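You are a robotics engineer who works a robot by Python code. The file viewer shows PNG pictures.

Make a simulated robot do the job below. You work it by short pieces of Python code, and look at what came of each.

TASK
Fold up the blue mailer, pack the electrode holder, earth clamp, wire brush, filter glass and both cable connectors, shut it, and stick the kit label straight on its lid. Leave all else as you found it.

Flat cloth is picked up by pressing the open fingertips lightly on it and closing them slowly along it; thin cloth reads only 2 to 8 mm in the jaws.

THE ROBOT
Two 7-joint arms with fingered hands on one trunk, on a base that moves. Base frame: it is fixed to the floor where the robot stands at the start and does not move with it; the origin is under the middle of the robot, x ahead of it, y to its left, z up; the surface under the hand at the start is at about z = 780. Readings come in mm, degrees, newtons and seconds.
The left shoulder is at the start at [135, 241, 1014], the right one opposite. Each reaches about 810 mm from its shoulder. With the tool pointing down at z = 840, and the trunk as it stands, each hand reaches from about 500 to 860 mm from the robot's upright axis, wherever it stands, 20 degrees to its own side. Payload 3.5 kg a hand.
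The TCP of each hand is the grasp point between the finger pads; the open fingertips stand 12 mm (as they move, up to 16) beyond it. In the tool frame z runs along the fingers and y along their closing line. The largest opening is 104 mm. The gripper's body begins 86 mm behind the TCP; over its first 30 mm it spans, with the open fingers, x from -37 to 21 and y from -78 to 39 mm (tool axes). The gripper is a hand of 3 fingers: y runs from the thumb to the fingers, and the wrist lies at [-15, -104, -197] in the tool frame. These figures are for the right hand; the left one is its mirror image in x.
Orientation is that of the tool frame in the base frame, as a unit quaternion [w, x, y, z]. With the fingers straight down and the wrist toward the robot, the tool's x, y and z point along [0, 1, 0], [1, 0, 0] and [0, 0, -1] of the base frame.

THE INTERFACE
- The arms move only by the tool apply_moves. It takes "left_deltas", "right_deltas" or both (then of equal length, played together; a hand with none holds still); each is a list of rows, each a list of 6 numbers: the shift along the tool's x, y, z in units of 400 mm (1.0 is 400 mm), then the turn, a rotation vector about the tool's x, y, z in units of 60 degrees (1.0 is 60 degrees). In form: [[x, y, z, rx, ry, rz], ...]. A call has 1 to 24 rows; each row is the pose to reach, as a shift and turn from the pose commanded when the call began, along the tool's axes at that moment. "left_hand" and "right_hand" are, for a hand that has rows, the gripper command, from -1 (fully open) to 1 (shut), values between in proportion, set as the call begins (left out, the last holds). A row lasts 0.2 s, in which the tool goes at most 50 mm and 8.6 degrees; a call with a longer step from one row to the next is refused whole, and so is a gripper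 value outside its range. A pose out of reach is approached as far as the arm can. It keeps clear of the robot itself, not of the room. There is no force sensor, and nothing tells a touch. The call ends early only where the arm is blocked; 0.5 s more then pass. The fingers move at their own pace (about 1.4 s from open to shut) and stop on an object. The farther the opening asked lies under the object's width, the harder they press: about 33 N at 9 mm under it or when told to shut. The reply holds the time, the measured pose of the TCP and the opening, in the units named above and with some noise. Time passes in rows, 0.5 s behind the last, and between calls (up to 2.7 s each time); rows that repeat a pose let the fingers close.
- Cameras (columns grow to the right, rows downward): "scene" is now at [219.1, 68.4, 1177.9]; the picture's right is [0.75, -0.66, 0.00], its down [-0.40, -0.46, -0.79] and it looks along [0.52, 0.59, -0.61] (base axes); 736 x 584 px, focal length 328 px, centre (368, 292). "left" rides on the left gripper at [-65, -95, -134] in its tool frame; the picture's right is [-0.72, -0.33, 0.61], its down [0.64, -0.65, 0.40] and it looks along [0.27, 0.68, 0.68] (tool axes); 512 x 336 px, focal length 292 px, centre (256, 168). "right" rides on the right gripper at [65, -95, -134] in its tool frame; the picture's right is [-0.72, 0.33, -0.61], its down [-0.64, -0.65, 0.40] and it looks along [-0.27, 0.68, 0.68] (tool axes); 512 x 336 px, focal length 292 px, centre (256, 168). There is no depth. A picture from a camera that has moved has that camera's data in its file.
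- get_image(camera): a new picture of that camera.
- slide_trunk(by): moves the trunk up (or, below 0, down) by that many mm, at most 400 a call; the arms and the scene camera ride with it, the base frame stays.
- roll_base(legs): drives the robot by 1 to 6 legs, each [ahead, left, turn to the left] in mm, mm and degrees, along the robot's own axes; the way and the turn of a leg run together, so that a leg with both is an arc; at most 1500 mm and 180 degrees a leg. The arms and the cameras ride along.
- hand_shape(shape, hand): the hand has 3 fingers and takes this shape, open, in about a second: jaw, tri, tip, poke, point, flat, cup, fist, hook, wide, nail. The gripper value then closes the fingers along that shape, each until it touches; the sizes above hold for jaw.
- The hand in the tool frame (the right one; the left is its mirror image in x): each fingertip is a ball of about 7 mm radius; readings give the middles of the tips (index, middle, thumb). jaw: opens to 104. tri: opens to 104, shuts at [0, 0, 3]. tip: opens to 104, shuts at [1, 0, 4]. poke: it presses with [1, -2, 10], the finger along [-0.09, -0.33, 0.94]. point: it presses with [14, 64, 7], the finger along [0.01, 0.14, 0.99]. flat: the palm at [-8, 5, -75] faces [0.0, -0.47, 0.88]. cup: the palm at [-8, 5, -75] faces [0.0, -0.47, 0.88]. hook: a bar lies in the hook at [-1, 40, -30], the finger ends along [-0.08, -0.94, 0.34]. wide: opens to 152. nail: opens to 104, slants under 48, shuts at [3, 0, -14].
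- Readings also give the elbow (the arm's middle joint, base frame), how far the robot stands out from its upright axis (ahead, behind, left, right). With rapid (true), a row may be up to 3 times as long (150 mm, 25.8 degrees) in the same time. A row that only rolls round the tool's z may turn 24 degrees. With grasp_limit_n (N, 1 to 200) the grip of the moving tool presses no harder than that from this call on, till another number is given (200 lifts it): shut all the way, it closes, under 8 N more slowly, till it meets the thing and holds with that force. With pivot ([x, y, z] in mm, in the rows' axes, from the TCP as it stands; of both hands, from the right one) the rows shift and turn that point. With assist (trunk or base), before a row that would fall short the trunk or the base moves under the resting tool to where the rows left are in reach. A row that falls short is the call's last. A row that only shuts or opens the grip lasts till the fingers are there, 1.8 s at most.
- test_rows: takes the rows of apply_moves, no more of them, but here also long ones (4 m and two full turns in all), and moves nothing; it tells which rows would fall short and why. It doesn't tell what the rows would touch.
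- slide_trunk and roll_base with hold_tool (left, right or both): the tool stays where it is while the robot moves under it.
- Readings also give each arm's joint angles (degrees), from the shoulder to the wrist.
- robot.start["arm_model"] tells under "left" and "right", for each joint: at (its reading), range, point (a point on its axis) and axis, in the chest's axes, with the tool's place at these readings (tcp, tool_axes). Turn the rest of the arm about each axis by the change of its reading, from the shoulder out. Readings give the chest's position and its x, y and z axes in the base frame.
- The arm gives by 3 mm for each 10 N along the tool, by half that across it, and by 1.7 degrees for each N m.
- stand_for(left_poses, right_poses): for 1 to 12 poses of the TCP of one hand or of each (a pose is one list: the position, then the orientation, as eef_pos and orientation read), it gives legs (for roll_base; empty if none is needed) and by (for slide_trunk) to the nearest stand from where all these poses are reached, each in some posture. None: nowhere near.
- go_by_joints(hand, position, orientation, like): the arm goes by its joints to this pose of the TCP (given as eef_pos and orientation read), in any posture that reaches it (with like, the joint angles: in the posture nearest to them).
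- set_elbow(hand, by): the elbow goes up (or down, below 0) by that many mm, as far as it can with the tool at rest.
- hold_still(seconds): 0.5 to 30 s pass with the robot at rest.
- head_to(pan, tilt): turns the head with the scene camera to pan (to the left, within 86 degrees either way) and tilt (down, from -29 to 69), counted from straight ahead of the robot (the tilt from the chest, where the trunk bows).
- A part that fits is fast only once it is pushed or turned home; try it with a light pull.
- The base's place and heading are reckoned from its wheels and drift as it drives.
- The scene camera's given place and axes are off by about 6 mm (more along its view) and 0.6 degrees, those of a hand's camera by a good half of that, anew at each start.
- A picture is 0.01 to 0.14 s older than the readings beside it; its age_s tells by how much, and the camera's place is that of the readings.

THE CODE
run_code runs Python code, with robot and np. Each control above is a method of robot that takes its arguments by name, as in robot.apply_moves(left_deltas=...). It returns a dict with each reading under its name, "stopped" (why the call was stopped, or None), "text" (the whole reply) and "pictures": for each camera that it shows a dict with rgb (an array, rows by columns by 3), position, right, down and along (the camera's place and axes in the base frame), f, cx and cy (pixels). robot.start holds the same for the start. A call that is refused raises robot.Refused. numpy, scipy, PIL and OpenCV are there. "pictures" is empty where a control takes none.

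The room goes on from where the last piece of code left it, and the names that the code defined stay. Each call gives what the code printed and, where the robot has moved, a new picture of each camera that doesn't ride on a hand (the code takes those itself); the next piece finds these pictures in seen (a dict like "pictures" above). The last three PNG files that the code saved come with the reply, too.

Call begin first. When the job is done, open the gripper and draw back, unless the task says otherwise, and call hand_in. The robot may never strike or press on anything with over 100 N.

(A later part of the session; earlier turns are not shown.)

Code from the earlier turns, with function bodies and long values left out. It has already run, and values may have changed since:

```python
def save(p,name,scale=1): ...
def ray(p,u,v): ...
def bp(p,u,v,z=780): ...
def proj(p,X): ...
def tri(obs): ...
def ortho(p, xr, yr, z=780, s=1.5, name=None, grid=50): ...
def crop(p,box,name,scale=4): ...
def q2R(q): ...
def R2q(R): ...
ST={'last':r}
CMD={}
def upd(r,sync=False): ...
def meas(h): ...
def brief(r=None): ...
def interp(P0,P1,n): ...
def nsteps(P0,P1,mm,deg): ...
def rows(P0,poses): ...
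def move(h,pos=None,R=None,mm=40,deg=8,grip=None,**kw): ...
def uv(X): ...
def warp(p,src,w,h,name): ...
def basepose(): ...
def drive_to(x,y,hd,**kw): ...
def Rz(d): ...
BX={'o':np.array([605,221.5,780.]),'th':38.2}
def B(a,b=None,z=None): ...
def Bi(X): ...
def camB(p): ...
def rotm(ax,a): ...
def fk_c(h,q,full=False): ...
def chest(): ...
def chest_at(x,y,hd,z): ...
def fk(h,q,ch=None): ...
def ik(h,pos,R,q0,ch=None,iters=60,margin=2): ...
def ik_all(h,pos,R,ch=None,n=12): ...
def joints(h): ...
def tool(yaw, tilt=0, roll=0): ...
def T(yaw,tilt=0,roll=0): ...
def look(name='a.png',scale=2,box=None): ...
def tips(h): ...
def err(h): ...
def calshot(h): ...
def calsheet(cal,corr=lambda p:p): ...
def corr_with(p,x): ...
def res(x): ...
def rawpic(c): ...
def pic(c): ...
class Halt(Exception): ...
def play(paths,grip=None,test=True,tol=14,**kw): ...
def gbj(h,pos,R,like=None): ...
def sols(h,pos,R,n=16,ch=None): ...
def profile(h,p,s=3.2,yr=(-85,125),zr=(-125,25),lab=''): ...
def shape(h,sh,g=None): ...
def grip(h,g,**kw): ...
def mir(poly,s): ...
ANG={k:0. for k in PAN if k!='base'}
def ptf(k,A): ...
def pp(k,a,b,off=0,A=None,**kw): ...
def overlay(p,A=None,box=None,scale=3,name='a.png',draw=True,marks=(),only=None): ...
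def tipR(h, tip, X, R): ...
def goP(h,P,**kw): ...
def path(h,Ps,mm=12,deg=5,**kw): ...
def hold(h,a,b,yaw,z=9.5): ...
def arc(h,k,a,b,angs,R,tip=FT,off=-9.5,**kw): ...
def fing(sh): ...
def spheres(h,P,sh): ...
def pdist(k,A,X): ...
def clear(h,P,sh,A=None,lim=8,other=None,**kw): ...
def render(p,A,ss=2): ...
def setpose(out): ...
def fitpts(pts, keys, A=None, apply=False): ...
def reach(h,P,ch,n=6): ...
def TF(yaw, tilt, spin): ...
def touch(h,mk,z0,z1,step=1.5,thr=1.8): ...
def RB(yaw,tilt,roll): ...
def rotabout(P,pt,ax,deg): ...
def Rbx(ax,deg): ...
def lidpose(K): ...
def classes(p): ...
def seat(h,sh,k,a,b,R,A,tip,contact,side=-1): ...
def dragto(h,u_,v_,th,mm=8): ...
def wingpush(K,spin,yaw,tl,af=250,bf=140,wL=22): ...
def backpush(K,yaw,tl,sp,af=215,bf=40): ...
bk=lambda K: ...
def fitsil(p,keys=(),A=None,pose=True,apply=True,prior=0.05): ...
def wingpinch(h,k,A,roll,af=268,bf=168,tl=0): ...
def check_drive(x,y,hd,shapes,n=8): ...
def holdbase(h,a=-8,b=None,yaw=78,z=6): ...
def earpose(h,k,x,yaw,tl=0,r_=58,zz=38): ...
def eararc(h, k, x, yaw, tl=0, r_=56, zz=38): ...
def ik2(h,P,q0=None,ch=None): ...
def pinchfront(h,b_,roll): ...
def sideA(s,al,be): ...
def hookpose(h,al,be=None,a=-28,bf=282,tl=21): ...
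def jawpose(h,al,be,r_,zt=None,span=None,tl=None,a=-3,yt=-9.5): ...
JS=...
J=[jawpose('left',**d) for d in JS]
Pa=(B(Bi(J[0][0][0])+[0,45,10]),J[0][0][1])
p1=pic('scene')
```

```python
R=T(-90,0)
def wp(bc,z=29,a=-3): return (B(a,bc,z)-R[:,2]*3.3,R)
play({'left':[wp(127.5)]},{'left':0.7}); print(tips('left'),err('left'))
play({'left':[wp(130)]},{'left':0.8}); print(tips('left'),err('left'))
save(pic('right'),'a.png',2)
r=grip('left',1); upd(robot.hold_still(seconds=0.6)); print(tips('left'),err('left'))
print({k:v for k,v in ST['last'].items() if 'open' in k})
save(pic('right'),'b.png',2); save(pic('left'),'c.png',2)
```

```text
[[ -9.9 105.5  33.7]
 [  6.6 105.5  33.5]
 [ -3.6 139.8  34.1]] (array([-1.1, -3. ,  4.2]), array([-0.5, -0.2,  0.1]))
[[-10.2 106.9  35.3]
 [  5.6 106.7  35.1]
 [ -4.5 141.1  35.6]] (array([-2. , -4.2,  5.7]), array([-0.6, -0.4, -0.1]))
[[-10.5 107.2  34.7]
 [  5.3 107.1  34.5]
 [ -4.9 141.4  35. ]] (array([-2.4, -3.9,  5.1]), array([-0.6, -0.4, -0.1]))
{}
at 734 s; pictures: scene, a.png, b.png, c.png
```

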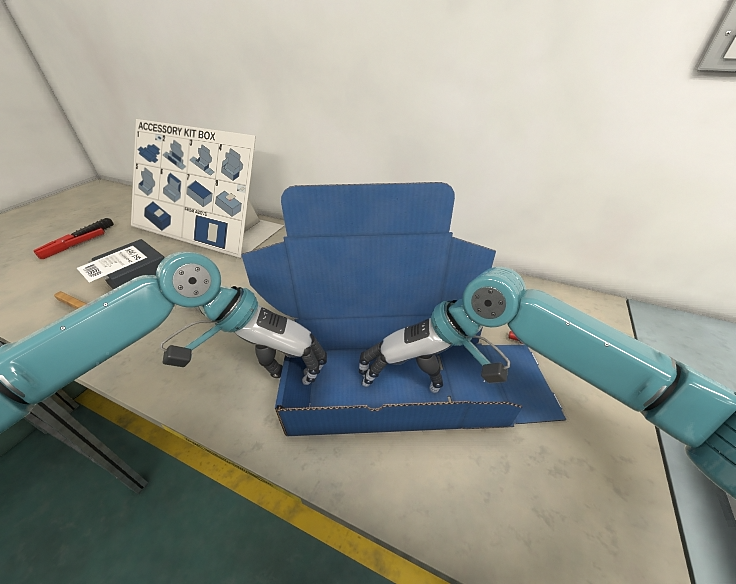

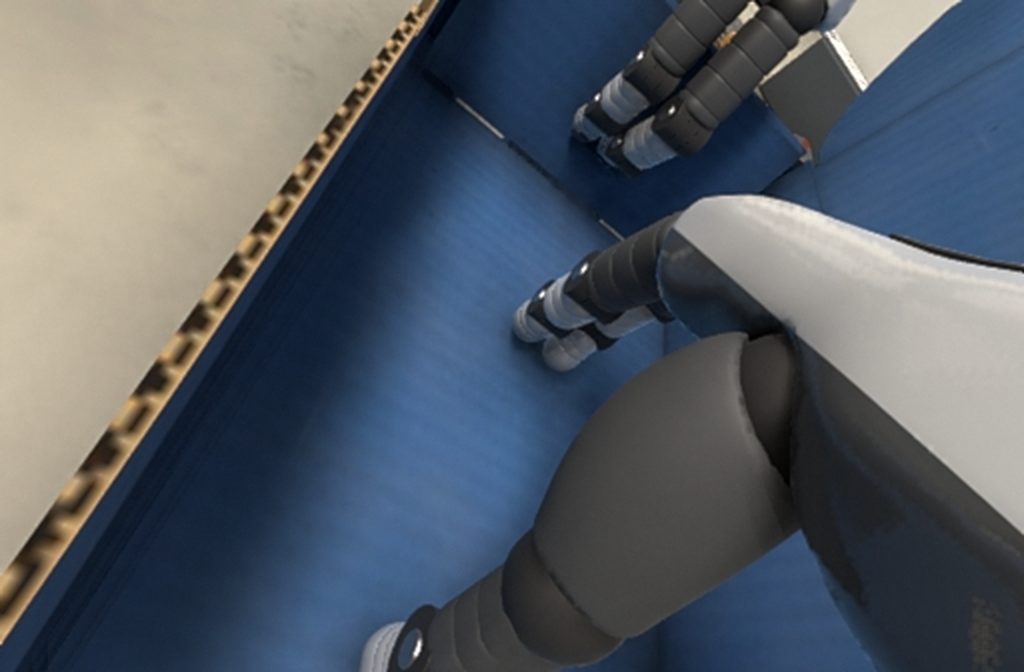

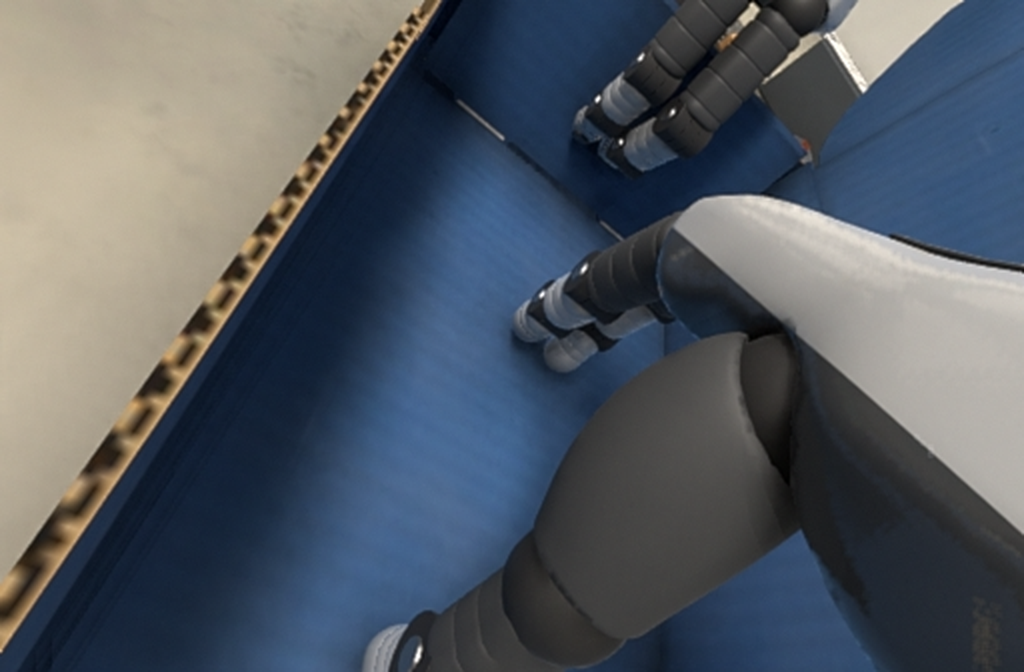

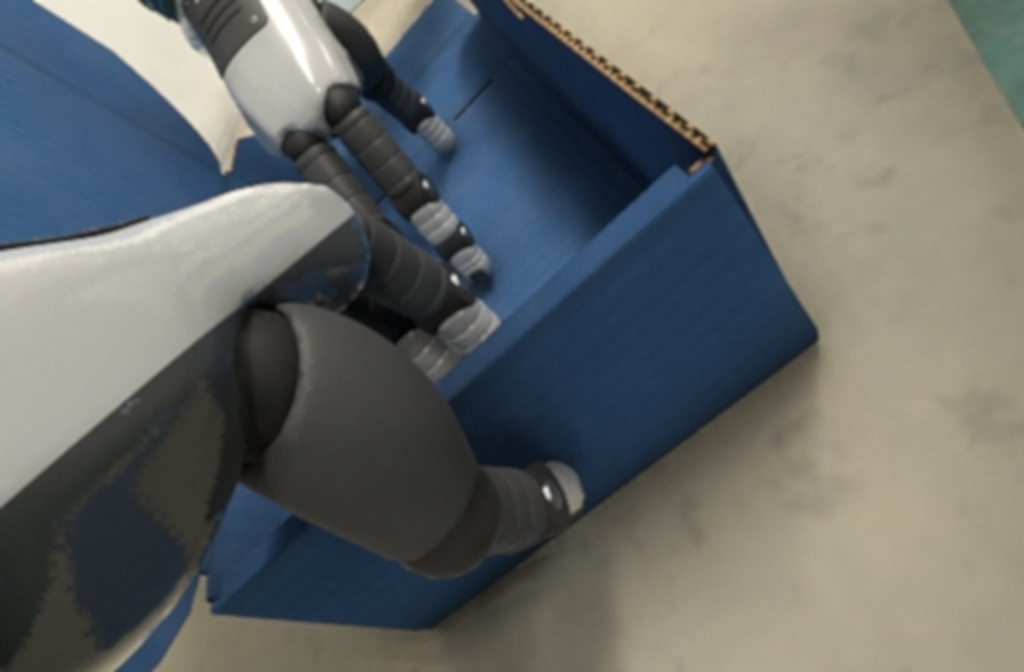

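```python
p=pic('right'); crop(p,(190,10,330,130),'a.png',8)
for u,v in [(229,50),(251,69),(300,110),(312,119)]:
    print([np.round(Bi(bp(p,u,v,780+z)),1) for z in (3,6)])
print(ST['last']['text'][:1500])
```

```text
[array([-61.3, 100.5,   3. ]), array([-61.9,  95.5,   6. ])]
[array([-36.2, 100.2,   3. ]), array([-37.4,  95.2,   6. ])]
[array([ 26.7, 101.3,   3. ]), array([24.2, 96.3,  6. ])]
[array([ 43.9, 103.2,   3. ]), array([41. , 98.1,  6. ])]
time: 732.8
left_eef_pos: [507.2, 383.0, 817.4]
left_orientation: [0.003, 0.903, 0.43, 0.005]
left_gripper_width: 24.3
left_shape: jaw
left_fingertips: [[-5.1, 18.9, 2.9], [10.7, 19.0, 3.2], [0.5, -15.3, 2.3]]
left_joint angles: [69.2, 39.6, -59.8, 93.2, 90.9, -70.4, -45.0]
left_elbow: [160.9, 420.2, 984.7]
right_eef_pos: [641.4, 271.2, 793.0]
right_orientation: [0.0, -0.349, 0.937, 0.011]
right_gripper_width: 90.4
right_shape: jaw
right_fingertips: [[5.5, 59.2, 3.2], [-10.7, 59.2, 3.2], [2.5, -55.5, 0.9]]
right_joint angles: [67.5, 28.0, -62.0, 90.1, 79.2, -65.7, -33.4]
right_elbow: [749.9, -76.7, 958.5]
trunk travel left (down, up): [-207.0, 547.0]
robot x, y, heading: [253.9, -89.1, 48.4]
stands out: [578.0, 240.0, 490.0, 435.0]
chest position: [312.2, -30.9, 1112.8]
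chest axes: [[0.65, 0.7294, -0.2131], [-0.7465, 0.6654, 0.0006], [0.1422, 0.1587, 0.977]]
head pan, tilt: [0.0, 40.0]
at 736 s; pictures: a.png
```

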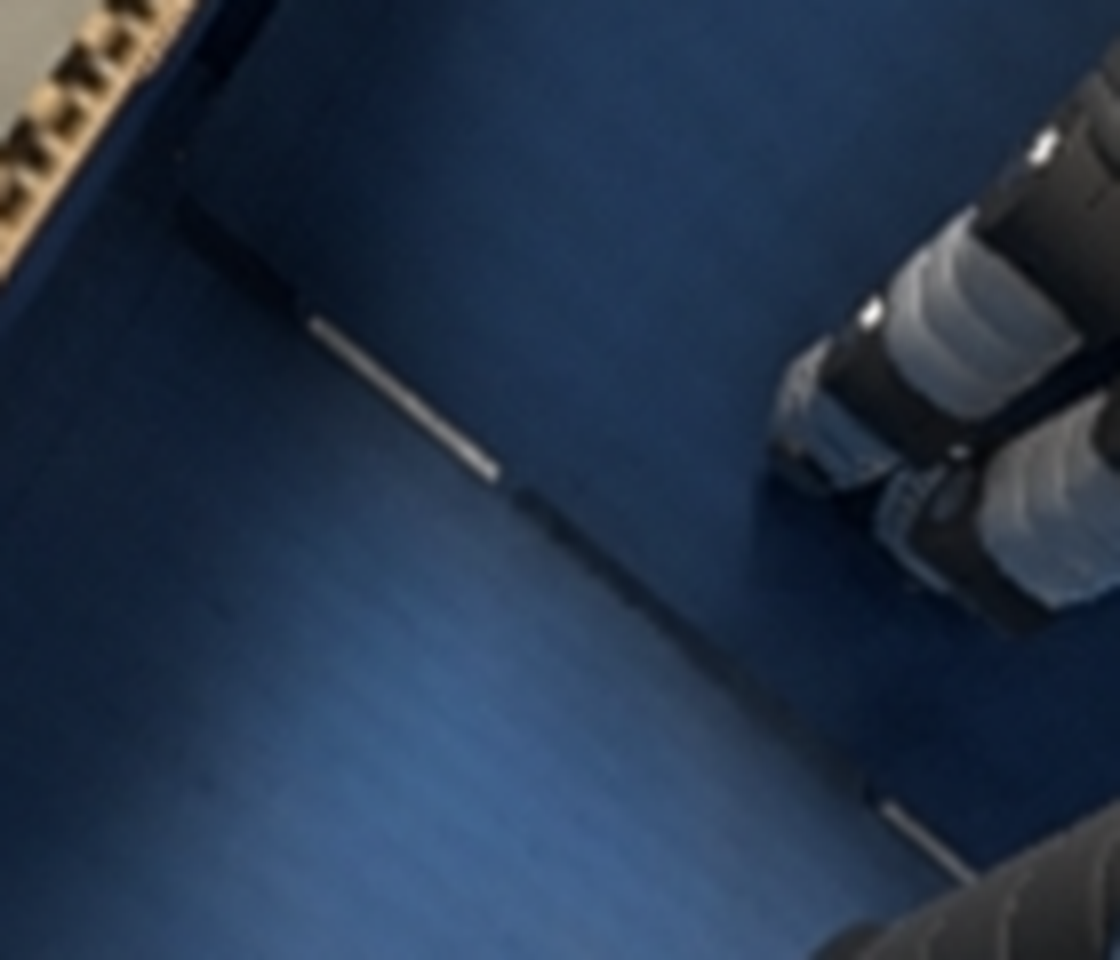

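```python
play({'left':[wp(128.5,33,-4),wp(128,35,-4)]},{'left':1},grasp_limit_n=25); upd(robot.hold_still(seconds=0.6)); print(tips('left'),err('left'),ST['last']['left_gripper_width'])
p=pic('right'); save(p,'b.png',2); crop(p,(190,10,330,130),'a.png',8)
```

```text
[[-11.3 111.8  36.6]
 [  5.9 112.3  36.7]
 [ -5.5 141.2  36.8]] (array([-1.6, -0.3,  0.7]), array([0. , 0. , 0.1])) 21.0
at 741 s; pictures: scene, b.png, a.png
```

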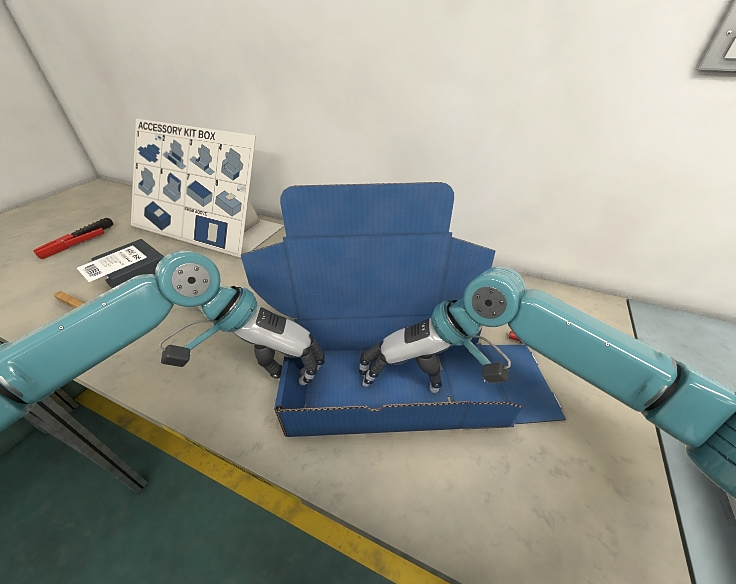

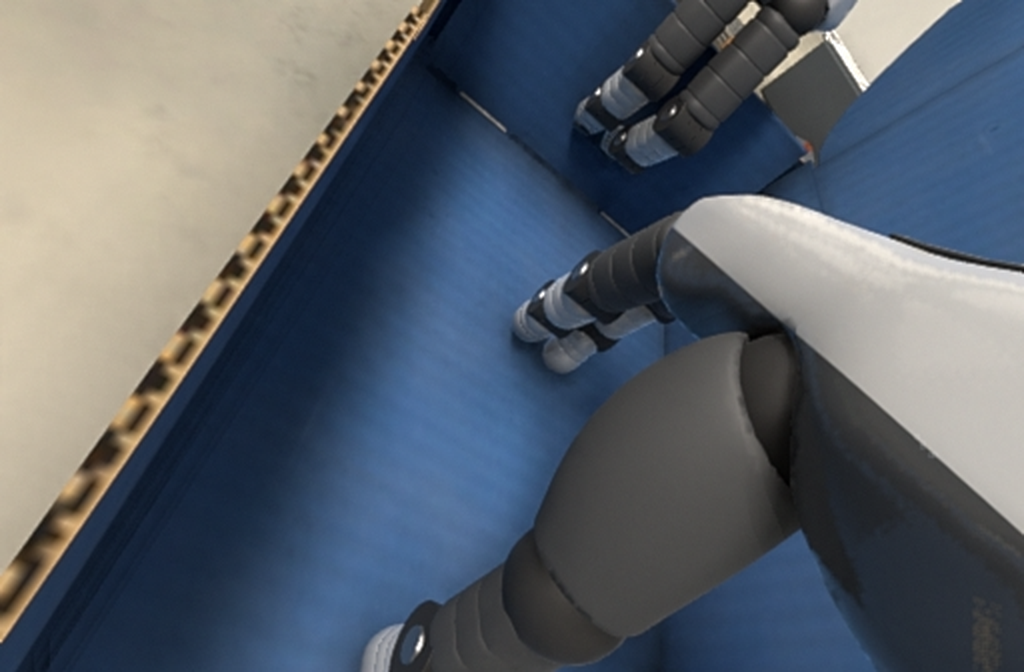

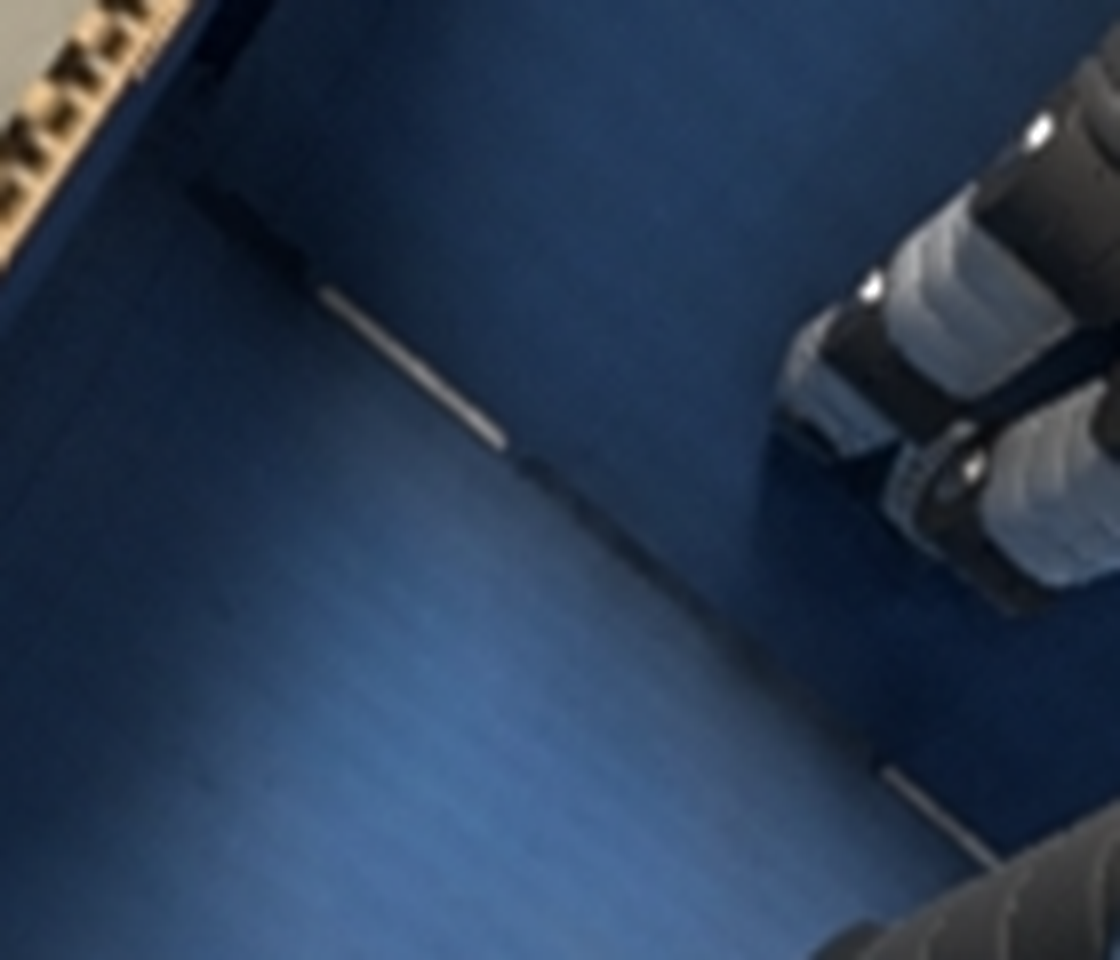

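```python
play({'left':[wp(129,36,-4),wp(130,37,-4)]},{'left':1},grasp_limit_n=200); upd(robot.hold_still(seconds=0.8)); print(tips('left'),err('left'),ST['last']['left_gripper_width'])
p=pic('right'); save(p,'b.png',2); crop(p,(190,10,330,130),'a.png',8); save(pic('left'),'c.png',2)
```

```text
[[ -9.4 122.2  39.2]
 [  4.6 122.2  39.1]
 [ -4.9 139.4  39.9]] (array([-0.7,  1.7,  1.4]), array([ 0.2, -0.1,  0.1])) 7.6
at 747 s; pictures: scene, b.png, a.png, c.png
```

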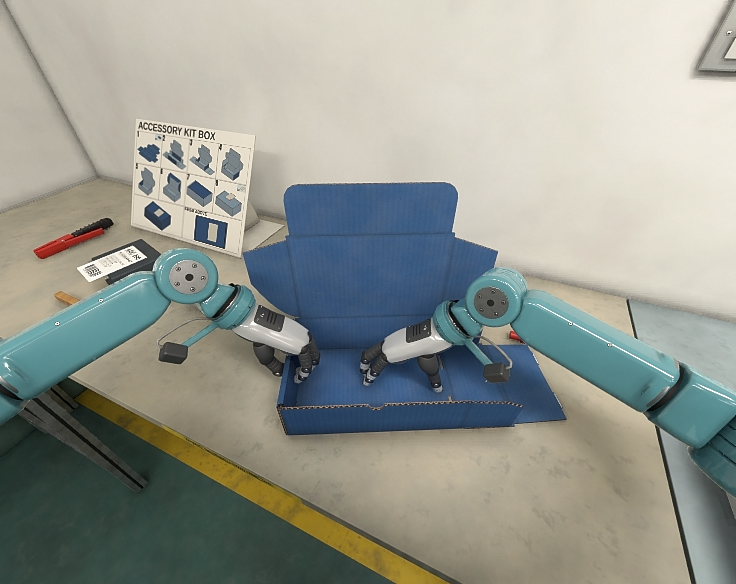

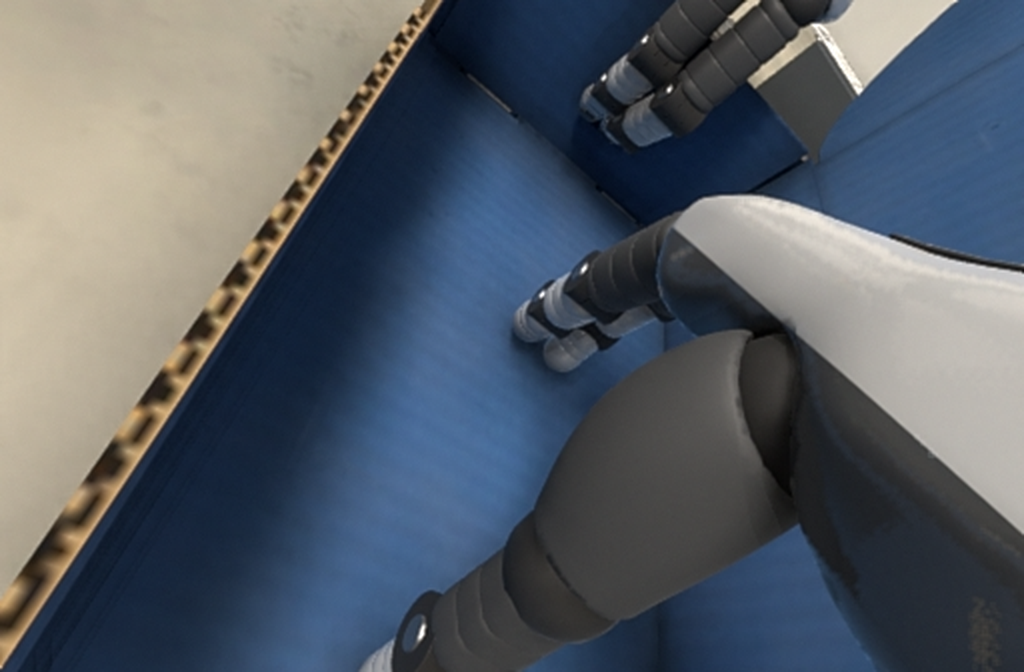

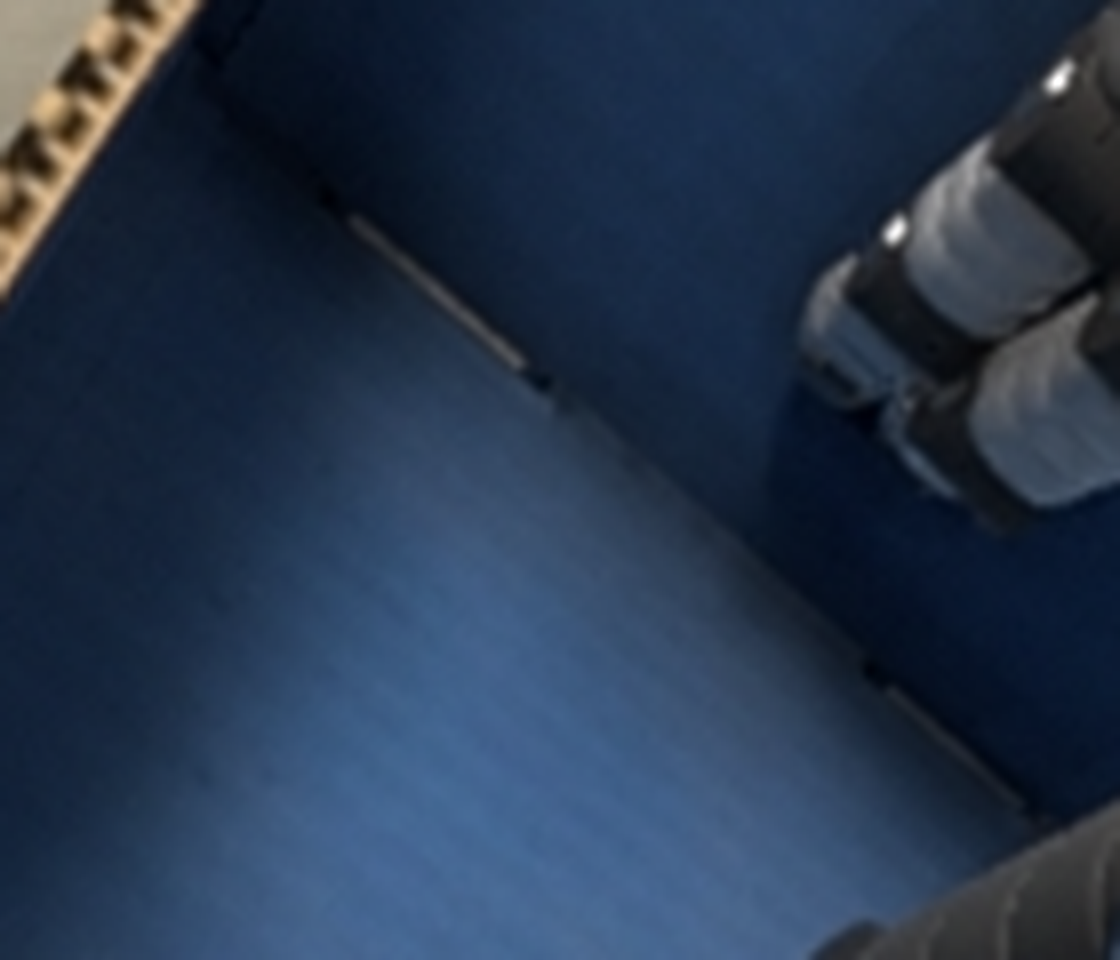

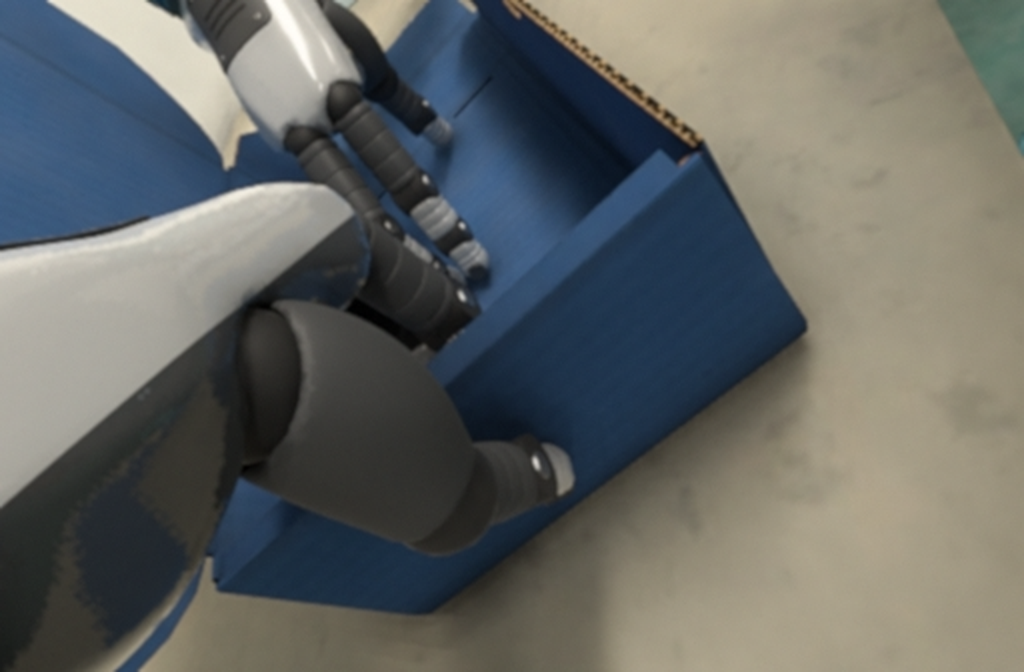

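```python
play({'left':[wp(130,34,-4),wp(130,32,-4)]}); print(err('left'))
p=pic('right'); crop(p,(190,10,330,130),'a.png',6)
play({'left':[wp(130,34,-4)]*2},{'left':0.1}); upd(robot.hold_still(seconds=1.0)); print(tips('left'),err('left'),ST['last']['left_gripper_width'])
p=pic('right'); save(p,'b.png',2); crop(p,(190,10,330,130),'c.png',6)
```

```text
(array([1.2, 0.7, 2.6]), array([ 0.1, -0.2,  0.1]))
[[ -9.7 100.3  34. ]
 [  6.8  99.5  34.1]
 [ -4.2 160.5  34.7]] (array([ 0.3, -0.5,  0.8]), array([ 0.2, -0.1,  0.1])) 45.5
at 752 s; pictures: scene, a.png, b.png, c.png
```

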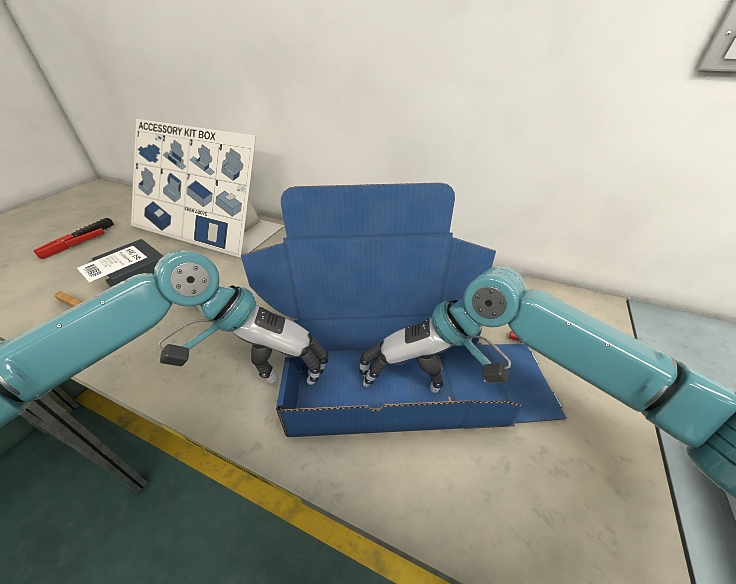

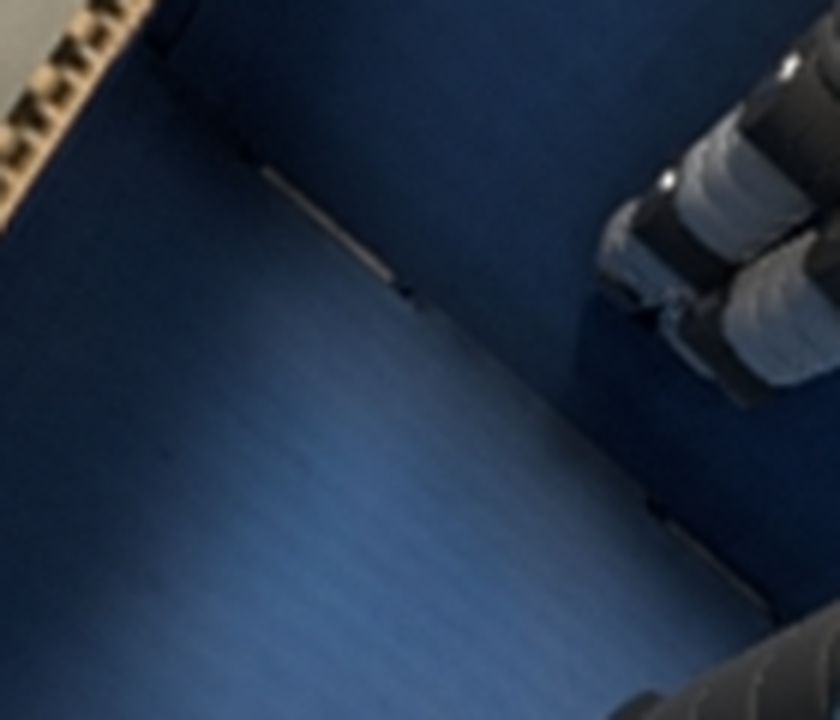

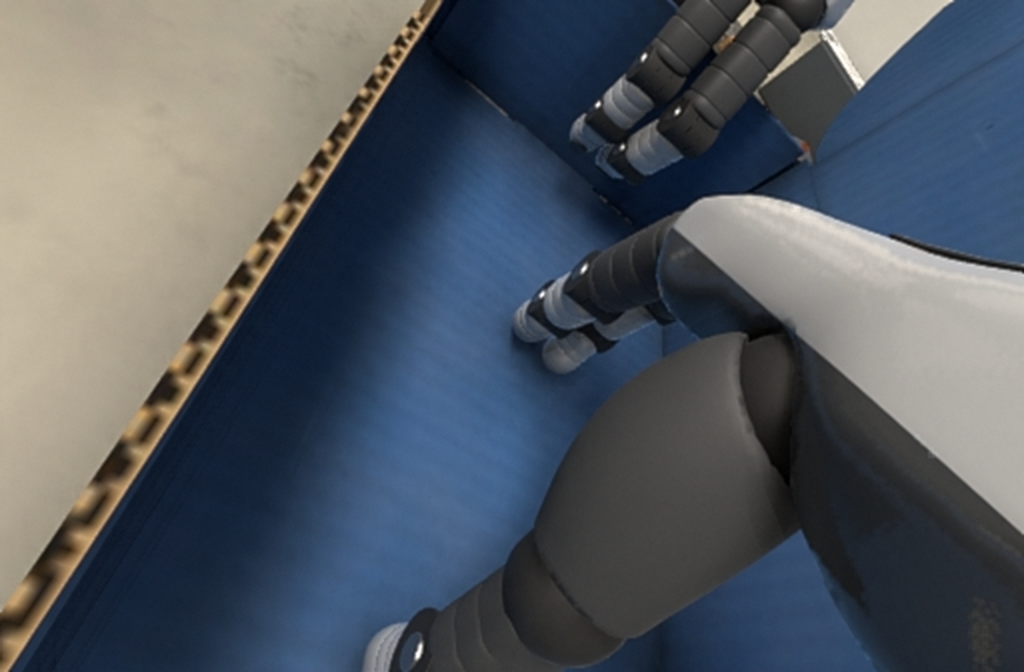

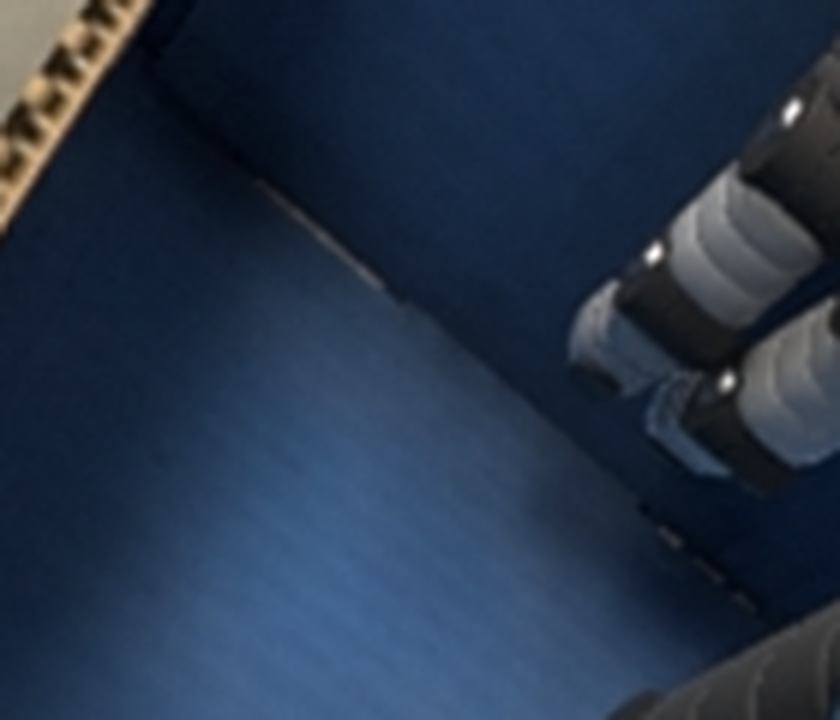

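```python
ANG.update(SL=90,sL=90,IL=90,eFL=90,eKL=90)
R=T(-90,0)
path('left',[(B(-4,130,125),R),(B(-30,150,170),T(-80,0))],mm=25,deg=8)
Rr=CMD['right'][1]
path('right',[(B(-8,-52,30),Rr)],mm=8)
path('right',[(B(-12,-52,120),Rr),(B(-50,-170,190),Rr)],mm=25,deg=8)
p=pic('scene')
print(fitsil(p,['F','K','lid','wL','wR','tuck','eFR','eKR'],dict(ANG),False))
overlay(p,ANG,(200,160,640,460),3,'a.png')
```

```text
{'F': 87.5, 'K': 88.4, 'lid': 1.7, 'wL': -40.1, 'wR': -6.8, 'tuck': -6.3, 'eFR': 1.3, 'eKR': 0.6} 1093
{'F': 87.5, 'K': 88.4, 'lid': 1.7, 'wL': -40.1, 'wR': -6.8, 'tuck': -6.3, 'eFR': 1.3, 'eKR': 0.6}
at 761 s; pictures: scene, a.png
```

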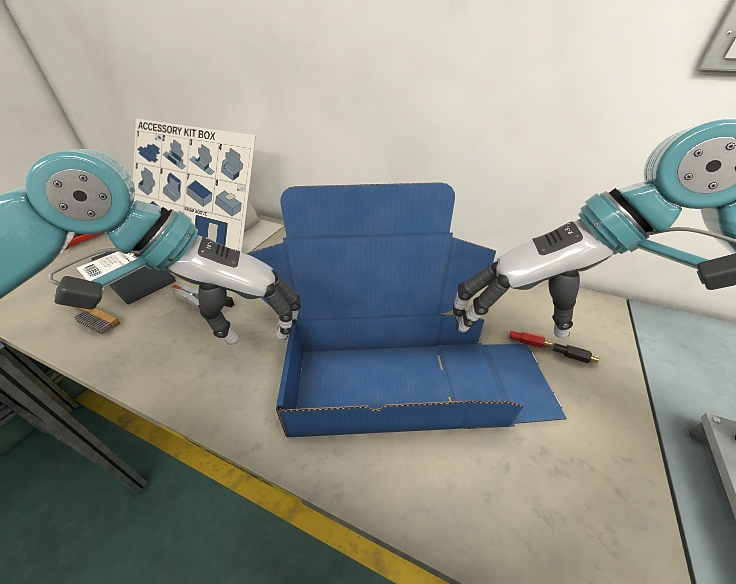

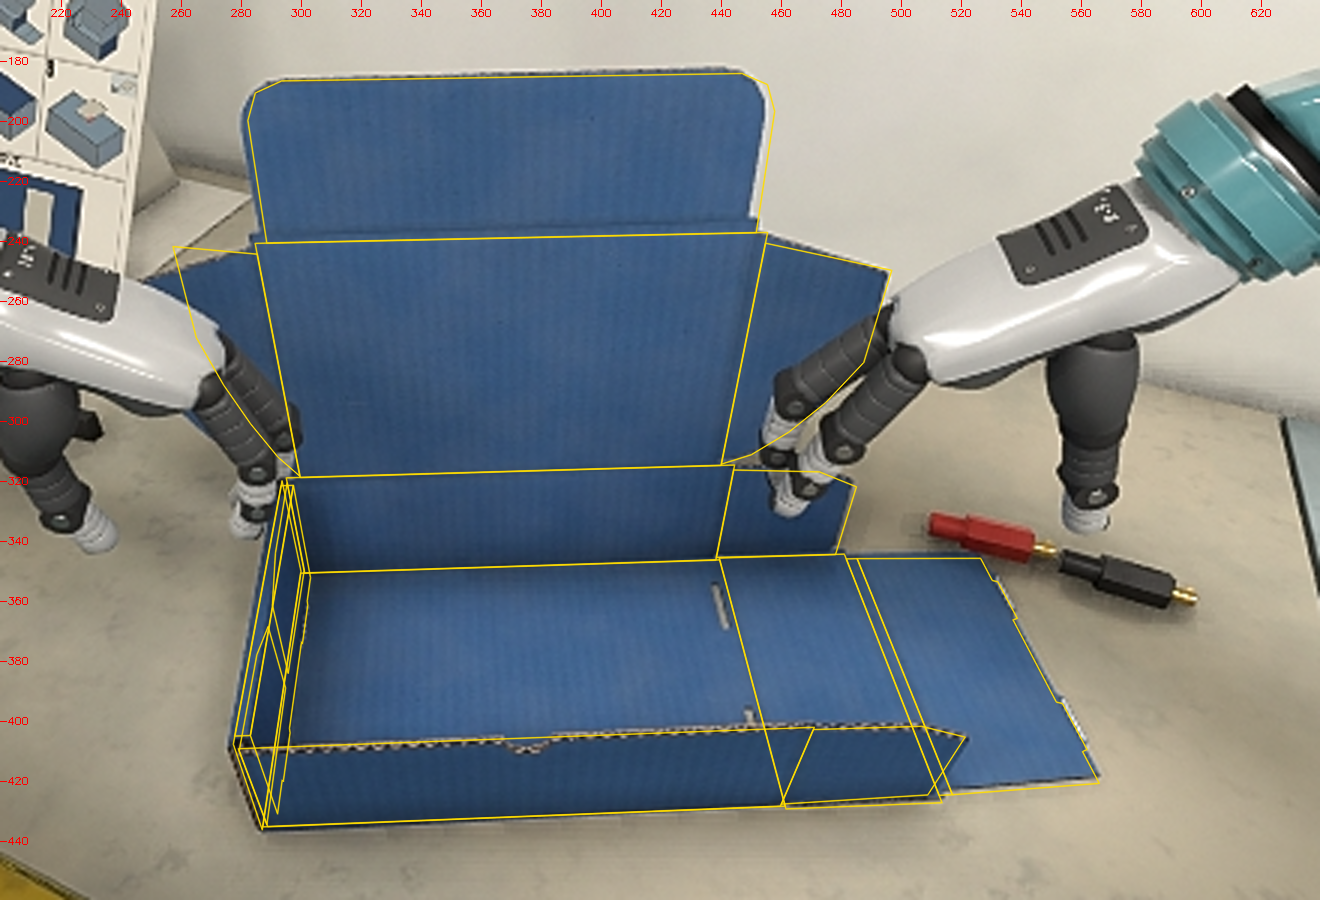

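```python
print(ANG,BX)
for n,(u,v) in dict(r0=(510,334),r1=(551,343),k0=(554,346),k1=(598,359)).items(): print(n,np.round(Bi(bp(p,u,v,791)),0))
```

```text
{'F': 87.5, 'K': 88.4, 'lid': 1.7, 'tuck': -6.3, 'eFL': 90, 'eKL': 90, 'wL': -40.1, 'SL': 90, 'sL': 90, 'IL': 90, 'eFR': 1.3, 'eKR': 0.6, 'wR': -6.8, 'SR': 0.0, 'sR': 0.0, 'IR': 0.0} {'o': array([608.6, 307.9, 780. ]), 'th': 51.0}
r0 [  98. -274.   11.]
r1 [  72. -343.   11.]
k0 [  65. -345.   11.]
k1 [  32. -411.   11.]
at 761 s; pictures: none, as the robot has not moved
```

```python
ANG.update(wL=-7,wR=0,tuck=0,lid=0,eFR=0,eKR=0)
path('right',[(B(-60,-260,170),T(80,0))],mm=35,deg=8)
holdbase('left',a=-8,b=25,yaw=78)
p=pic('scene'); o=fitsil(p,['F','K','lid','eFR','eKR'],dict(ANG),True,True)
conn=np.array([[98,-274,11],[32,-411,11]],float)
def cdist(h,P,sh):
    S,n=spheres(h,P,sh); d=conn[1]-conn[0]; t=np.clip((S[:,:3]-conn[0])@d/(d@d),0,1); D=np.linalg.norm(S[:,:3]-(conn[0]+t[:,None]*d),axis=1)-S[:,3]-13; i=D.argmin(); return n[i],round(D[i])
xs=[0,15,30,45,60,75,90,100,110,118,123]
EK=[eararc('right','eKR',x,np.interp(x,[0,123],[82,78]),tl=-5) for x in xs]
for x,e in zip(xs,EK): print(x,e[1:],Bi(e[0][0]).round(),cdist('right',e[0],'flat'),clear('right',e[0],'flat',dict(ANG,eKR=x),other=(CMD['left'],-1)))
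overlay(p,ANG,(200,160,640,460),3,'a.png')
```

```text
hold clearance base:midT:0 table:midT:3 | 
(array([-0.1, -0.2,  8.3]), array([-0.9, -0.9, -0.1]))
{'da': -0.3, 'db': 0.6, 'th': 0.7, 'F': 87.5, 'K': 88.3, 'lid': -0.2, 'eFR': 0.0, 'eKR': 0.5} 1102
0 ('idxM', 'eKR', array([ 141., -209.]), 'table', 26) [  96. -286.   23.] ('thM', 56) eKR:idxM:2
15 ('idxT', 'eKR', array([ 120., -187.]), 'table', 27) [  75. -287.   23.] ('midP', 59) eKR:idxT:2
30 ('idxT', 'eKR', array([ 120., -187.]), 'SR', 24) [  60. -283.   24.] ('midP', 63) eKR:idxT:2
45 ('idxT', 'eKR', array([ 120., -187.]), 'SR', 24) [  46. -277.   24.] ('midP', 71) eKR:idxT:2
60 ('idxT', 'eKR', array([ 120., -188.]), 'SR', 25) [  33. -267.   25.] ('midP', 82) eKR:idxT:2
75 ('idxT', 'eKR', array([ 121., -194.]), 'SR', 27) [  17. -256.   26.] ('midP', 96) eKR:idxT:2
90 ('midT', 'eKR', array([ 118., -181.]), 'SR', 29) [   1. -244.   29.] ('palm', 113) eKR:midT:2
100 ('midT', 'eKR', array([ 119., -185.]), 'base', 30) [  -5. -234.   30.] ('palm', 120) eKR:midT:2
110 ('midT', 'eKR', array([ 119., -186.]), 'base', 31) [  -5. -224.   30.] ('palm', 125) eKR:midT:2
118 ('midT', 'eKR', array([ 119., -186.]), 'base', 31) [  -4. -216.   30.] ('palm', 128) eKR:midT:2
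123 ('midT', 'eKR', array([ 119., -186.]), 'base', 31) [  -3. -211.   30.] ('palm', 129) eKR:midT:2
at 766 s; pictures: scene, a.png
```

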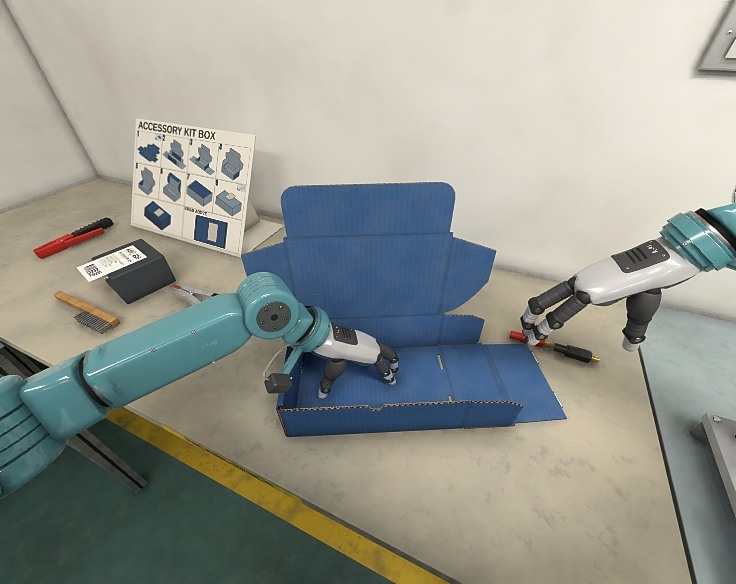

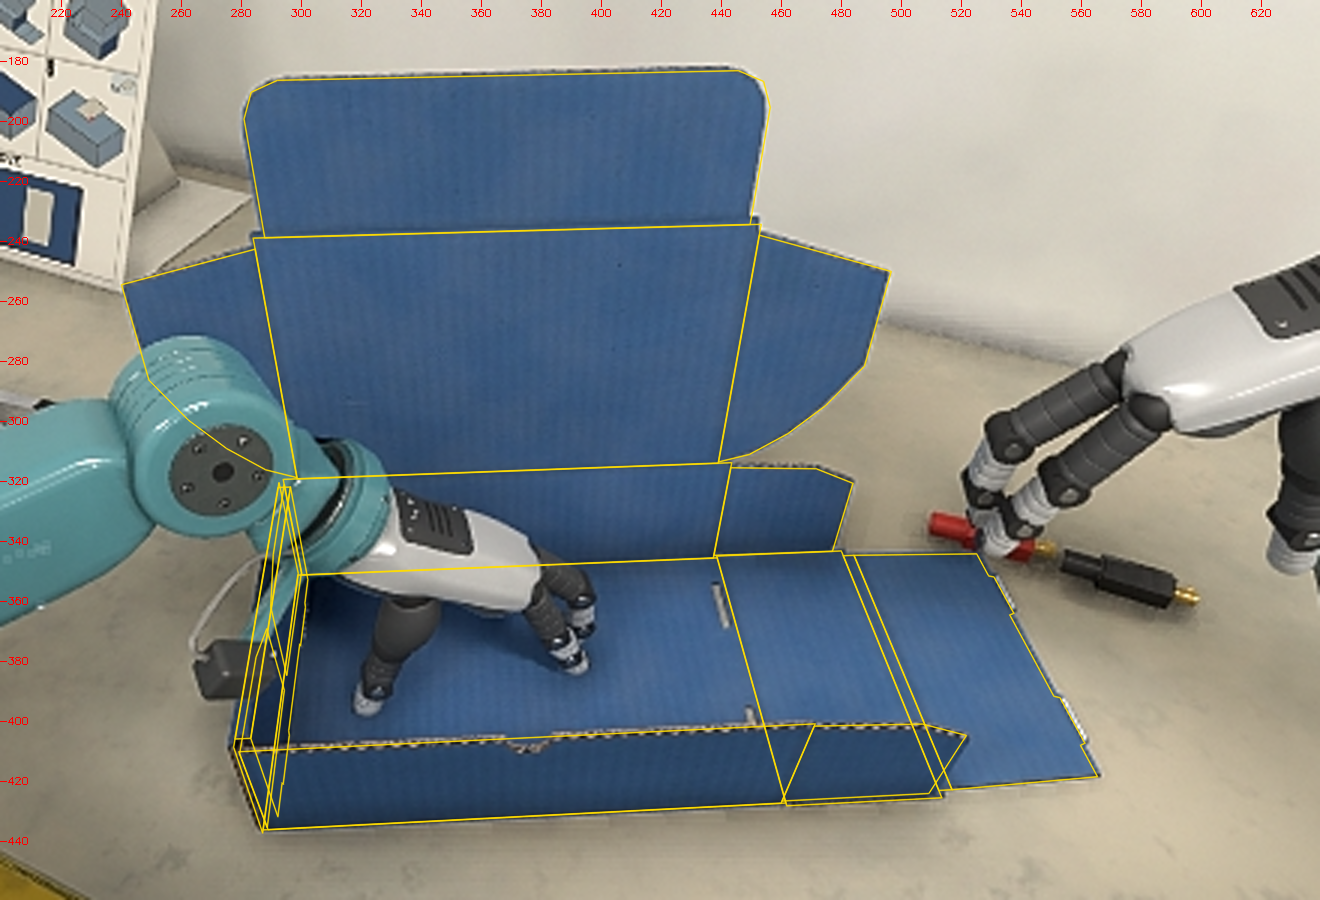

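```python
def off(P,da=0,db=0,dz=0): return (P[0]+Rz(BX['th'])@np.array([da,db,dz],float),P[1])
shape('right','flat')
P0=off(EK[0][0],8,0,0); P1=off(P0,0,-48,12); P2=off(P1,-10,-10,90)
for P in (P2,P1,P0): print(Bi(P[0]).round(),cdist('right',P,'flat'),clear('right',P,'flat',lim=15))
path('right',[P2,P1],mm=30,deg=8); path('right',[P0],mm=12)
print(tips('right'),err('right'))
look('a.png',4,box=(400,240,640,440)); save(pic('right'),'b.png',2)
```

```text
[  94. -344.  125.] ('midT', 111) 
[ 104. -334.   35.] ('idxT', 36) 
[ 104. -286.   23.] ('thM', 54) eKR:thT:8
Traceback (most recent call last):
  File "code102", line 6, in <module>
    path('right',[P2,P1],mm=30,deg=8); path('right',[P0],mm=12)
    ~~~~^^^^^^^^^^^^^^^^^^^^^^^^^^^^^
  File "code21", line 7, in path
    return play({h:out},**kw)
  File "code16", line 10, in play
    raise Halt('REACH: '+t['text'][:700])
Halt: REACH: right hand would fall short: row 9, 10, 11 (row 9: the arm is stretched; short by 12.0 mm and 0.0 degrees; the last pose is in reach with the trunk moved by -150.0 mm; with assist the robot looks for a place from which the rows are in reach)
right fingertips at the last pose, as now bent (base frame): [[861.0, 243.0, 827.0], [868.0, 268.0, 824.0], [863.0, 198.0, 856.0]]
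at 768 s; pictures: scene
```

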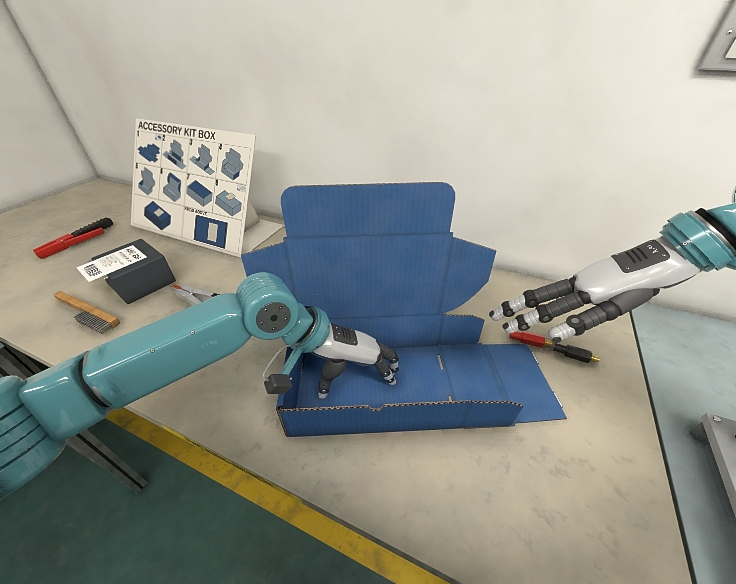

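```python
print(Bi(np.r_[basepose()[:2],0]).round(), basepose())
def reach(h,Ps):
    t=robot.test_rows(**{h+'_deltas':rows(CMD[h],Ps)}); s=t['text']
    return 'ok' if 'every row is in reach' in s else s[:260]
for y0 in (82,78,74,70,66):
    E0=eararc('right','eKR',0,y0,tl=-5); P0=off(E0[0],8,0,0); P1=off(P0,0,-42,12); P2=off(P1,-10,-10,90)
    print(y0,E0[1:],Bi(P0[0]).round(),reach('right',[P2,P1,P0]+[e[0] for e in EK[2:]]))
    print('   ',clear('right',P0,'flat',lim=15),'|',clear('right',P1,'flat',lim=15))
```

```text
Traceback (most recent call last):
  File "code103", line 2, in <module>
    print(Bi(np.r_[basepose()[:2],0]).round(), basepose())
             ~~~~~^^^^^^^^^^^^^^^^^^
ValueError: setting an array element with a sequence. The requested array has an inhomogeneous shape after 1 dimensions. The detected shape was (2,) + inhomogeneous part.
at 768 s; pictures: none, as the robot has not moved
```

```python
print(basepose())
def reach(h,Ps):
    t=robot.test_rows(**{h+'_deltas':rows(CMD[h],Ps)}); s=t['text']
    return 'ok' if 'every row is in reach' in s else s[:260]
for y0 in (82,78,74,70,66):
    E0=eararc('right','eKR',0,y0,tl=-5); P0=off(E0[0],8,0,0); P1=off(P0,0,-42,12); P2=off(P1,-10,-10,90)
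    print(y0,E0[1:],Bi(P0[0]).round(),reach('right',[P2,P1,P0]+[e[0] for e in EK[2:]]))
    print('   ',clear('right',P0,'flat',lim=15),'|',clear('right',P1,'flat',lim=15))
```

```text
(array([253.9, -89.1,   0. ]), np.float64(0.8447393579652555))
82 ('idxM', 'eKR', array([ 141., -209.]), 'table', 26) [ 104. -286.   23.] right hand would fall short: row 2 (row 2: the arm is stretched; short by 43.0 mm and 0.0 degrees; another posture of the arm reaches the last pose; with assist the robot looks for a place from which the rows are in reach)
right fingertips at the last pose, as
    eKR:thT:8 | 
78 ('idxM', 'eKR', array([ 145., -212.]), 'table', 26) [  99. -286.   23.] ok
    eKR:thT:7 | 
74 ('thT', 'eKR', array([ 144., -215.]), 'table', 25) [ 120. -285.   22.] right hand would fall short: row 2 (row 2: the arm is stretched; short by 58.0 mm and 0.0 degrees; another posture of the arm reaches the last pose; with assist the robot looks for a place from which the rows are in reach)
right fingertips at the last pose, as
    eKR:thT:9 | 
70 ('thT', 'eKR', array([ 144., -213.]), 'table', 25) [ 117. -283.   22.] right hand would fall short: row 2 (row 2: the arm is stretched; short by 12.0 mm and 0.0 degrees; another posture of the arm reaches the last pose; with assist the robot looks for a place from which the rows are in reach)
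right fingertips at the last pose, as
    eKR:thT:10 | 
66 ('thT', 'eKR', array([ 144., -210.]), 'table', 25) [ 113. -282.   21.] ok
    eKR:thT:11 |
at 769 s; pictures: scene
```

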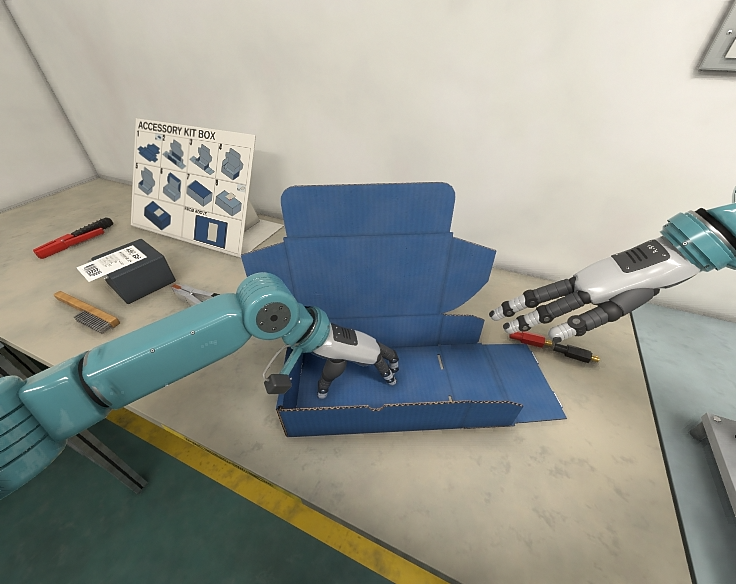

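```python
EK=[eararc('right','eKR',x,78,tl=-5) for x in xs]
P0=off(EK[0][0],8,0,0); P1=off(P0,0,-40,12); P2=off(P1,-10,-10,90)
path('right',[P2,P1],mm=30,deg=8); path('right',[P0],mm=12)
print(tips('right'),err('right'))
look('a.png',4,box=(400,240,640,440)); save(pic('right'),'b.png',2)
```

```text
[[ 108.2 -191.1   37.2]
 [ 131.8 -182.6   33.4]
 [  71.7 -218.6   66.3]] (array([0.5, 0.2, 1.6]), array([0.1, 0.1, 0.2]))
at 774 s; pictures: scene, a.png, b.png
```

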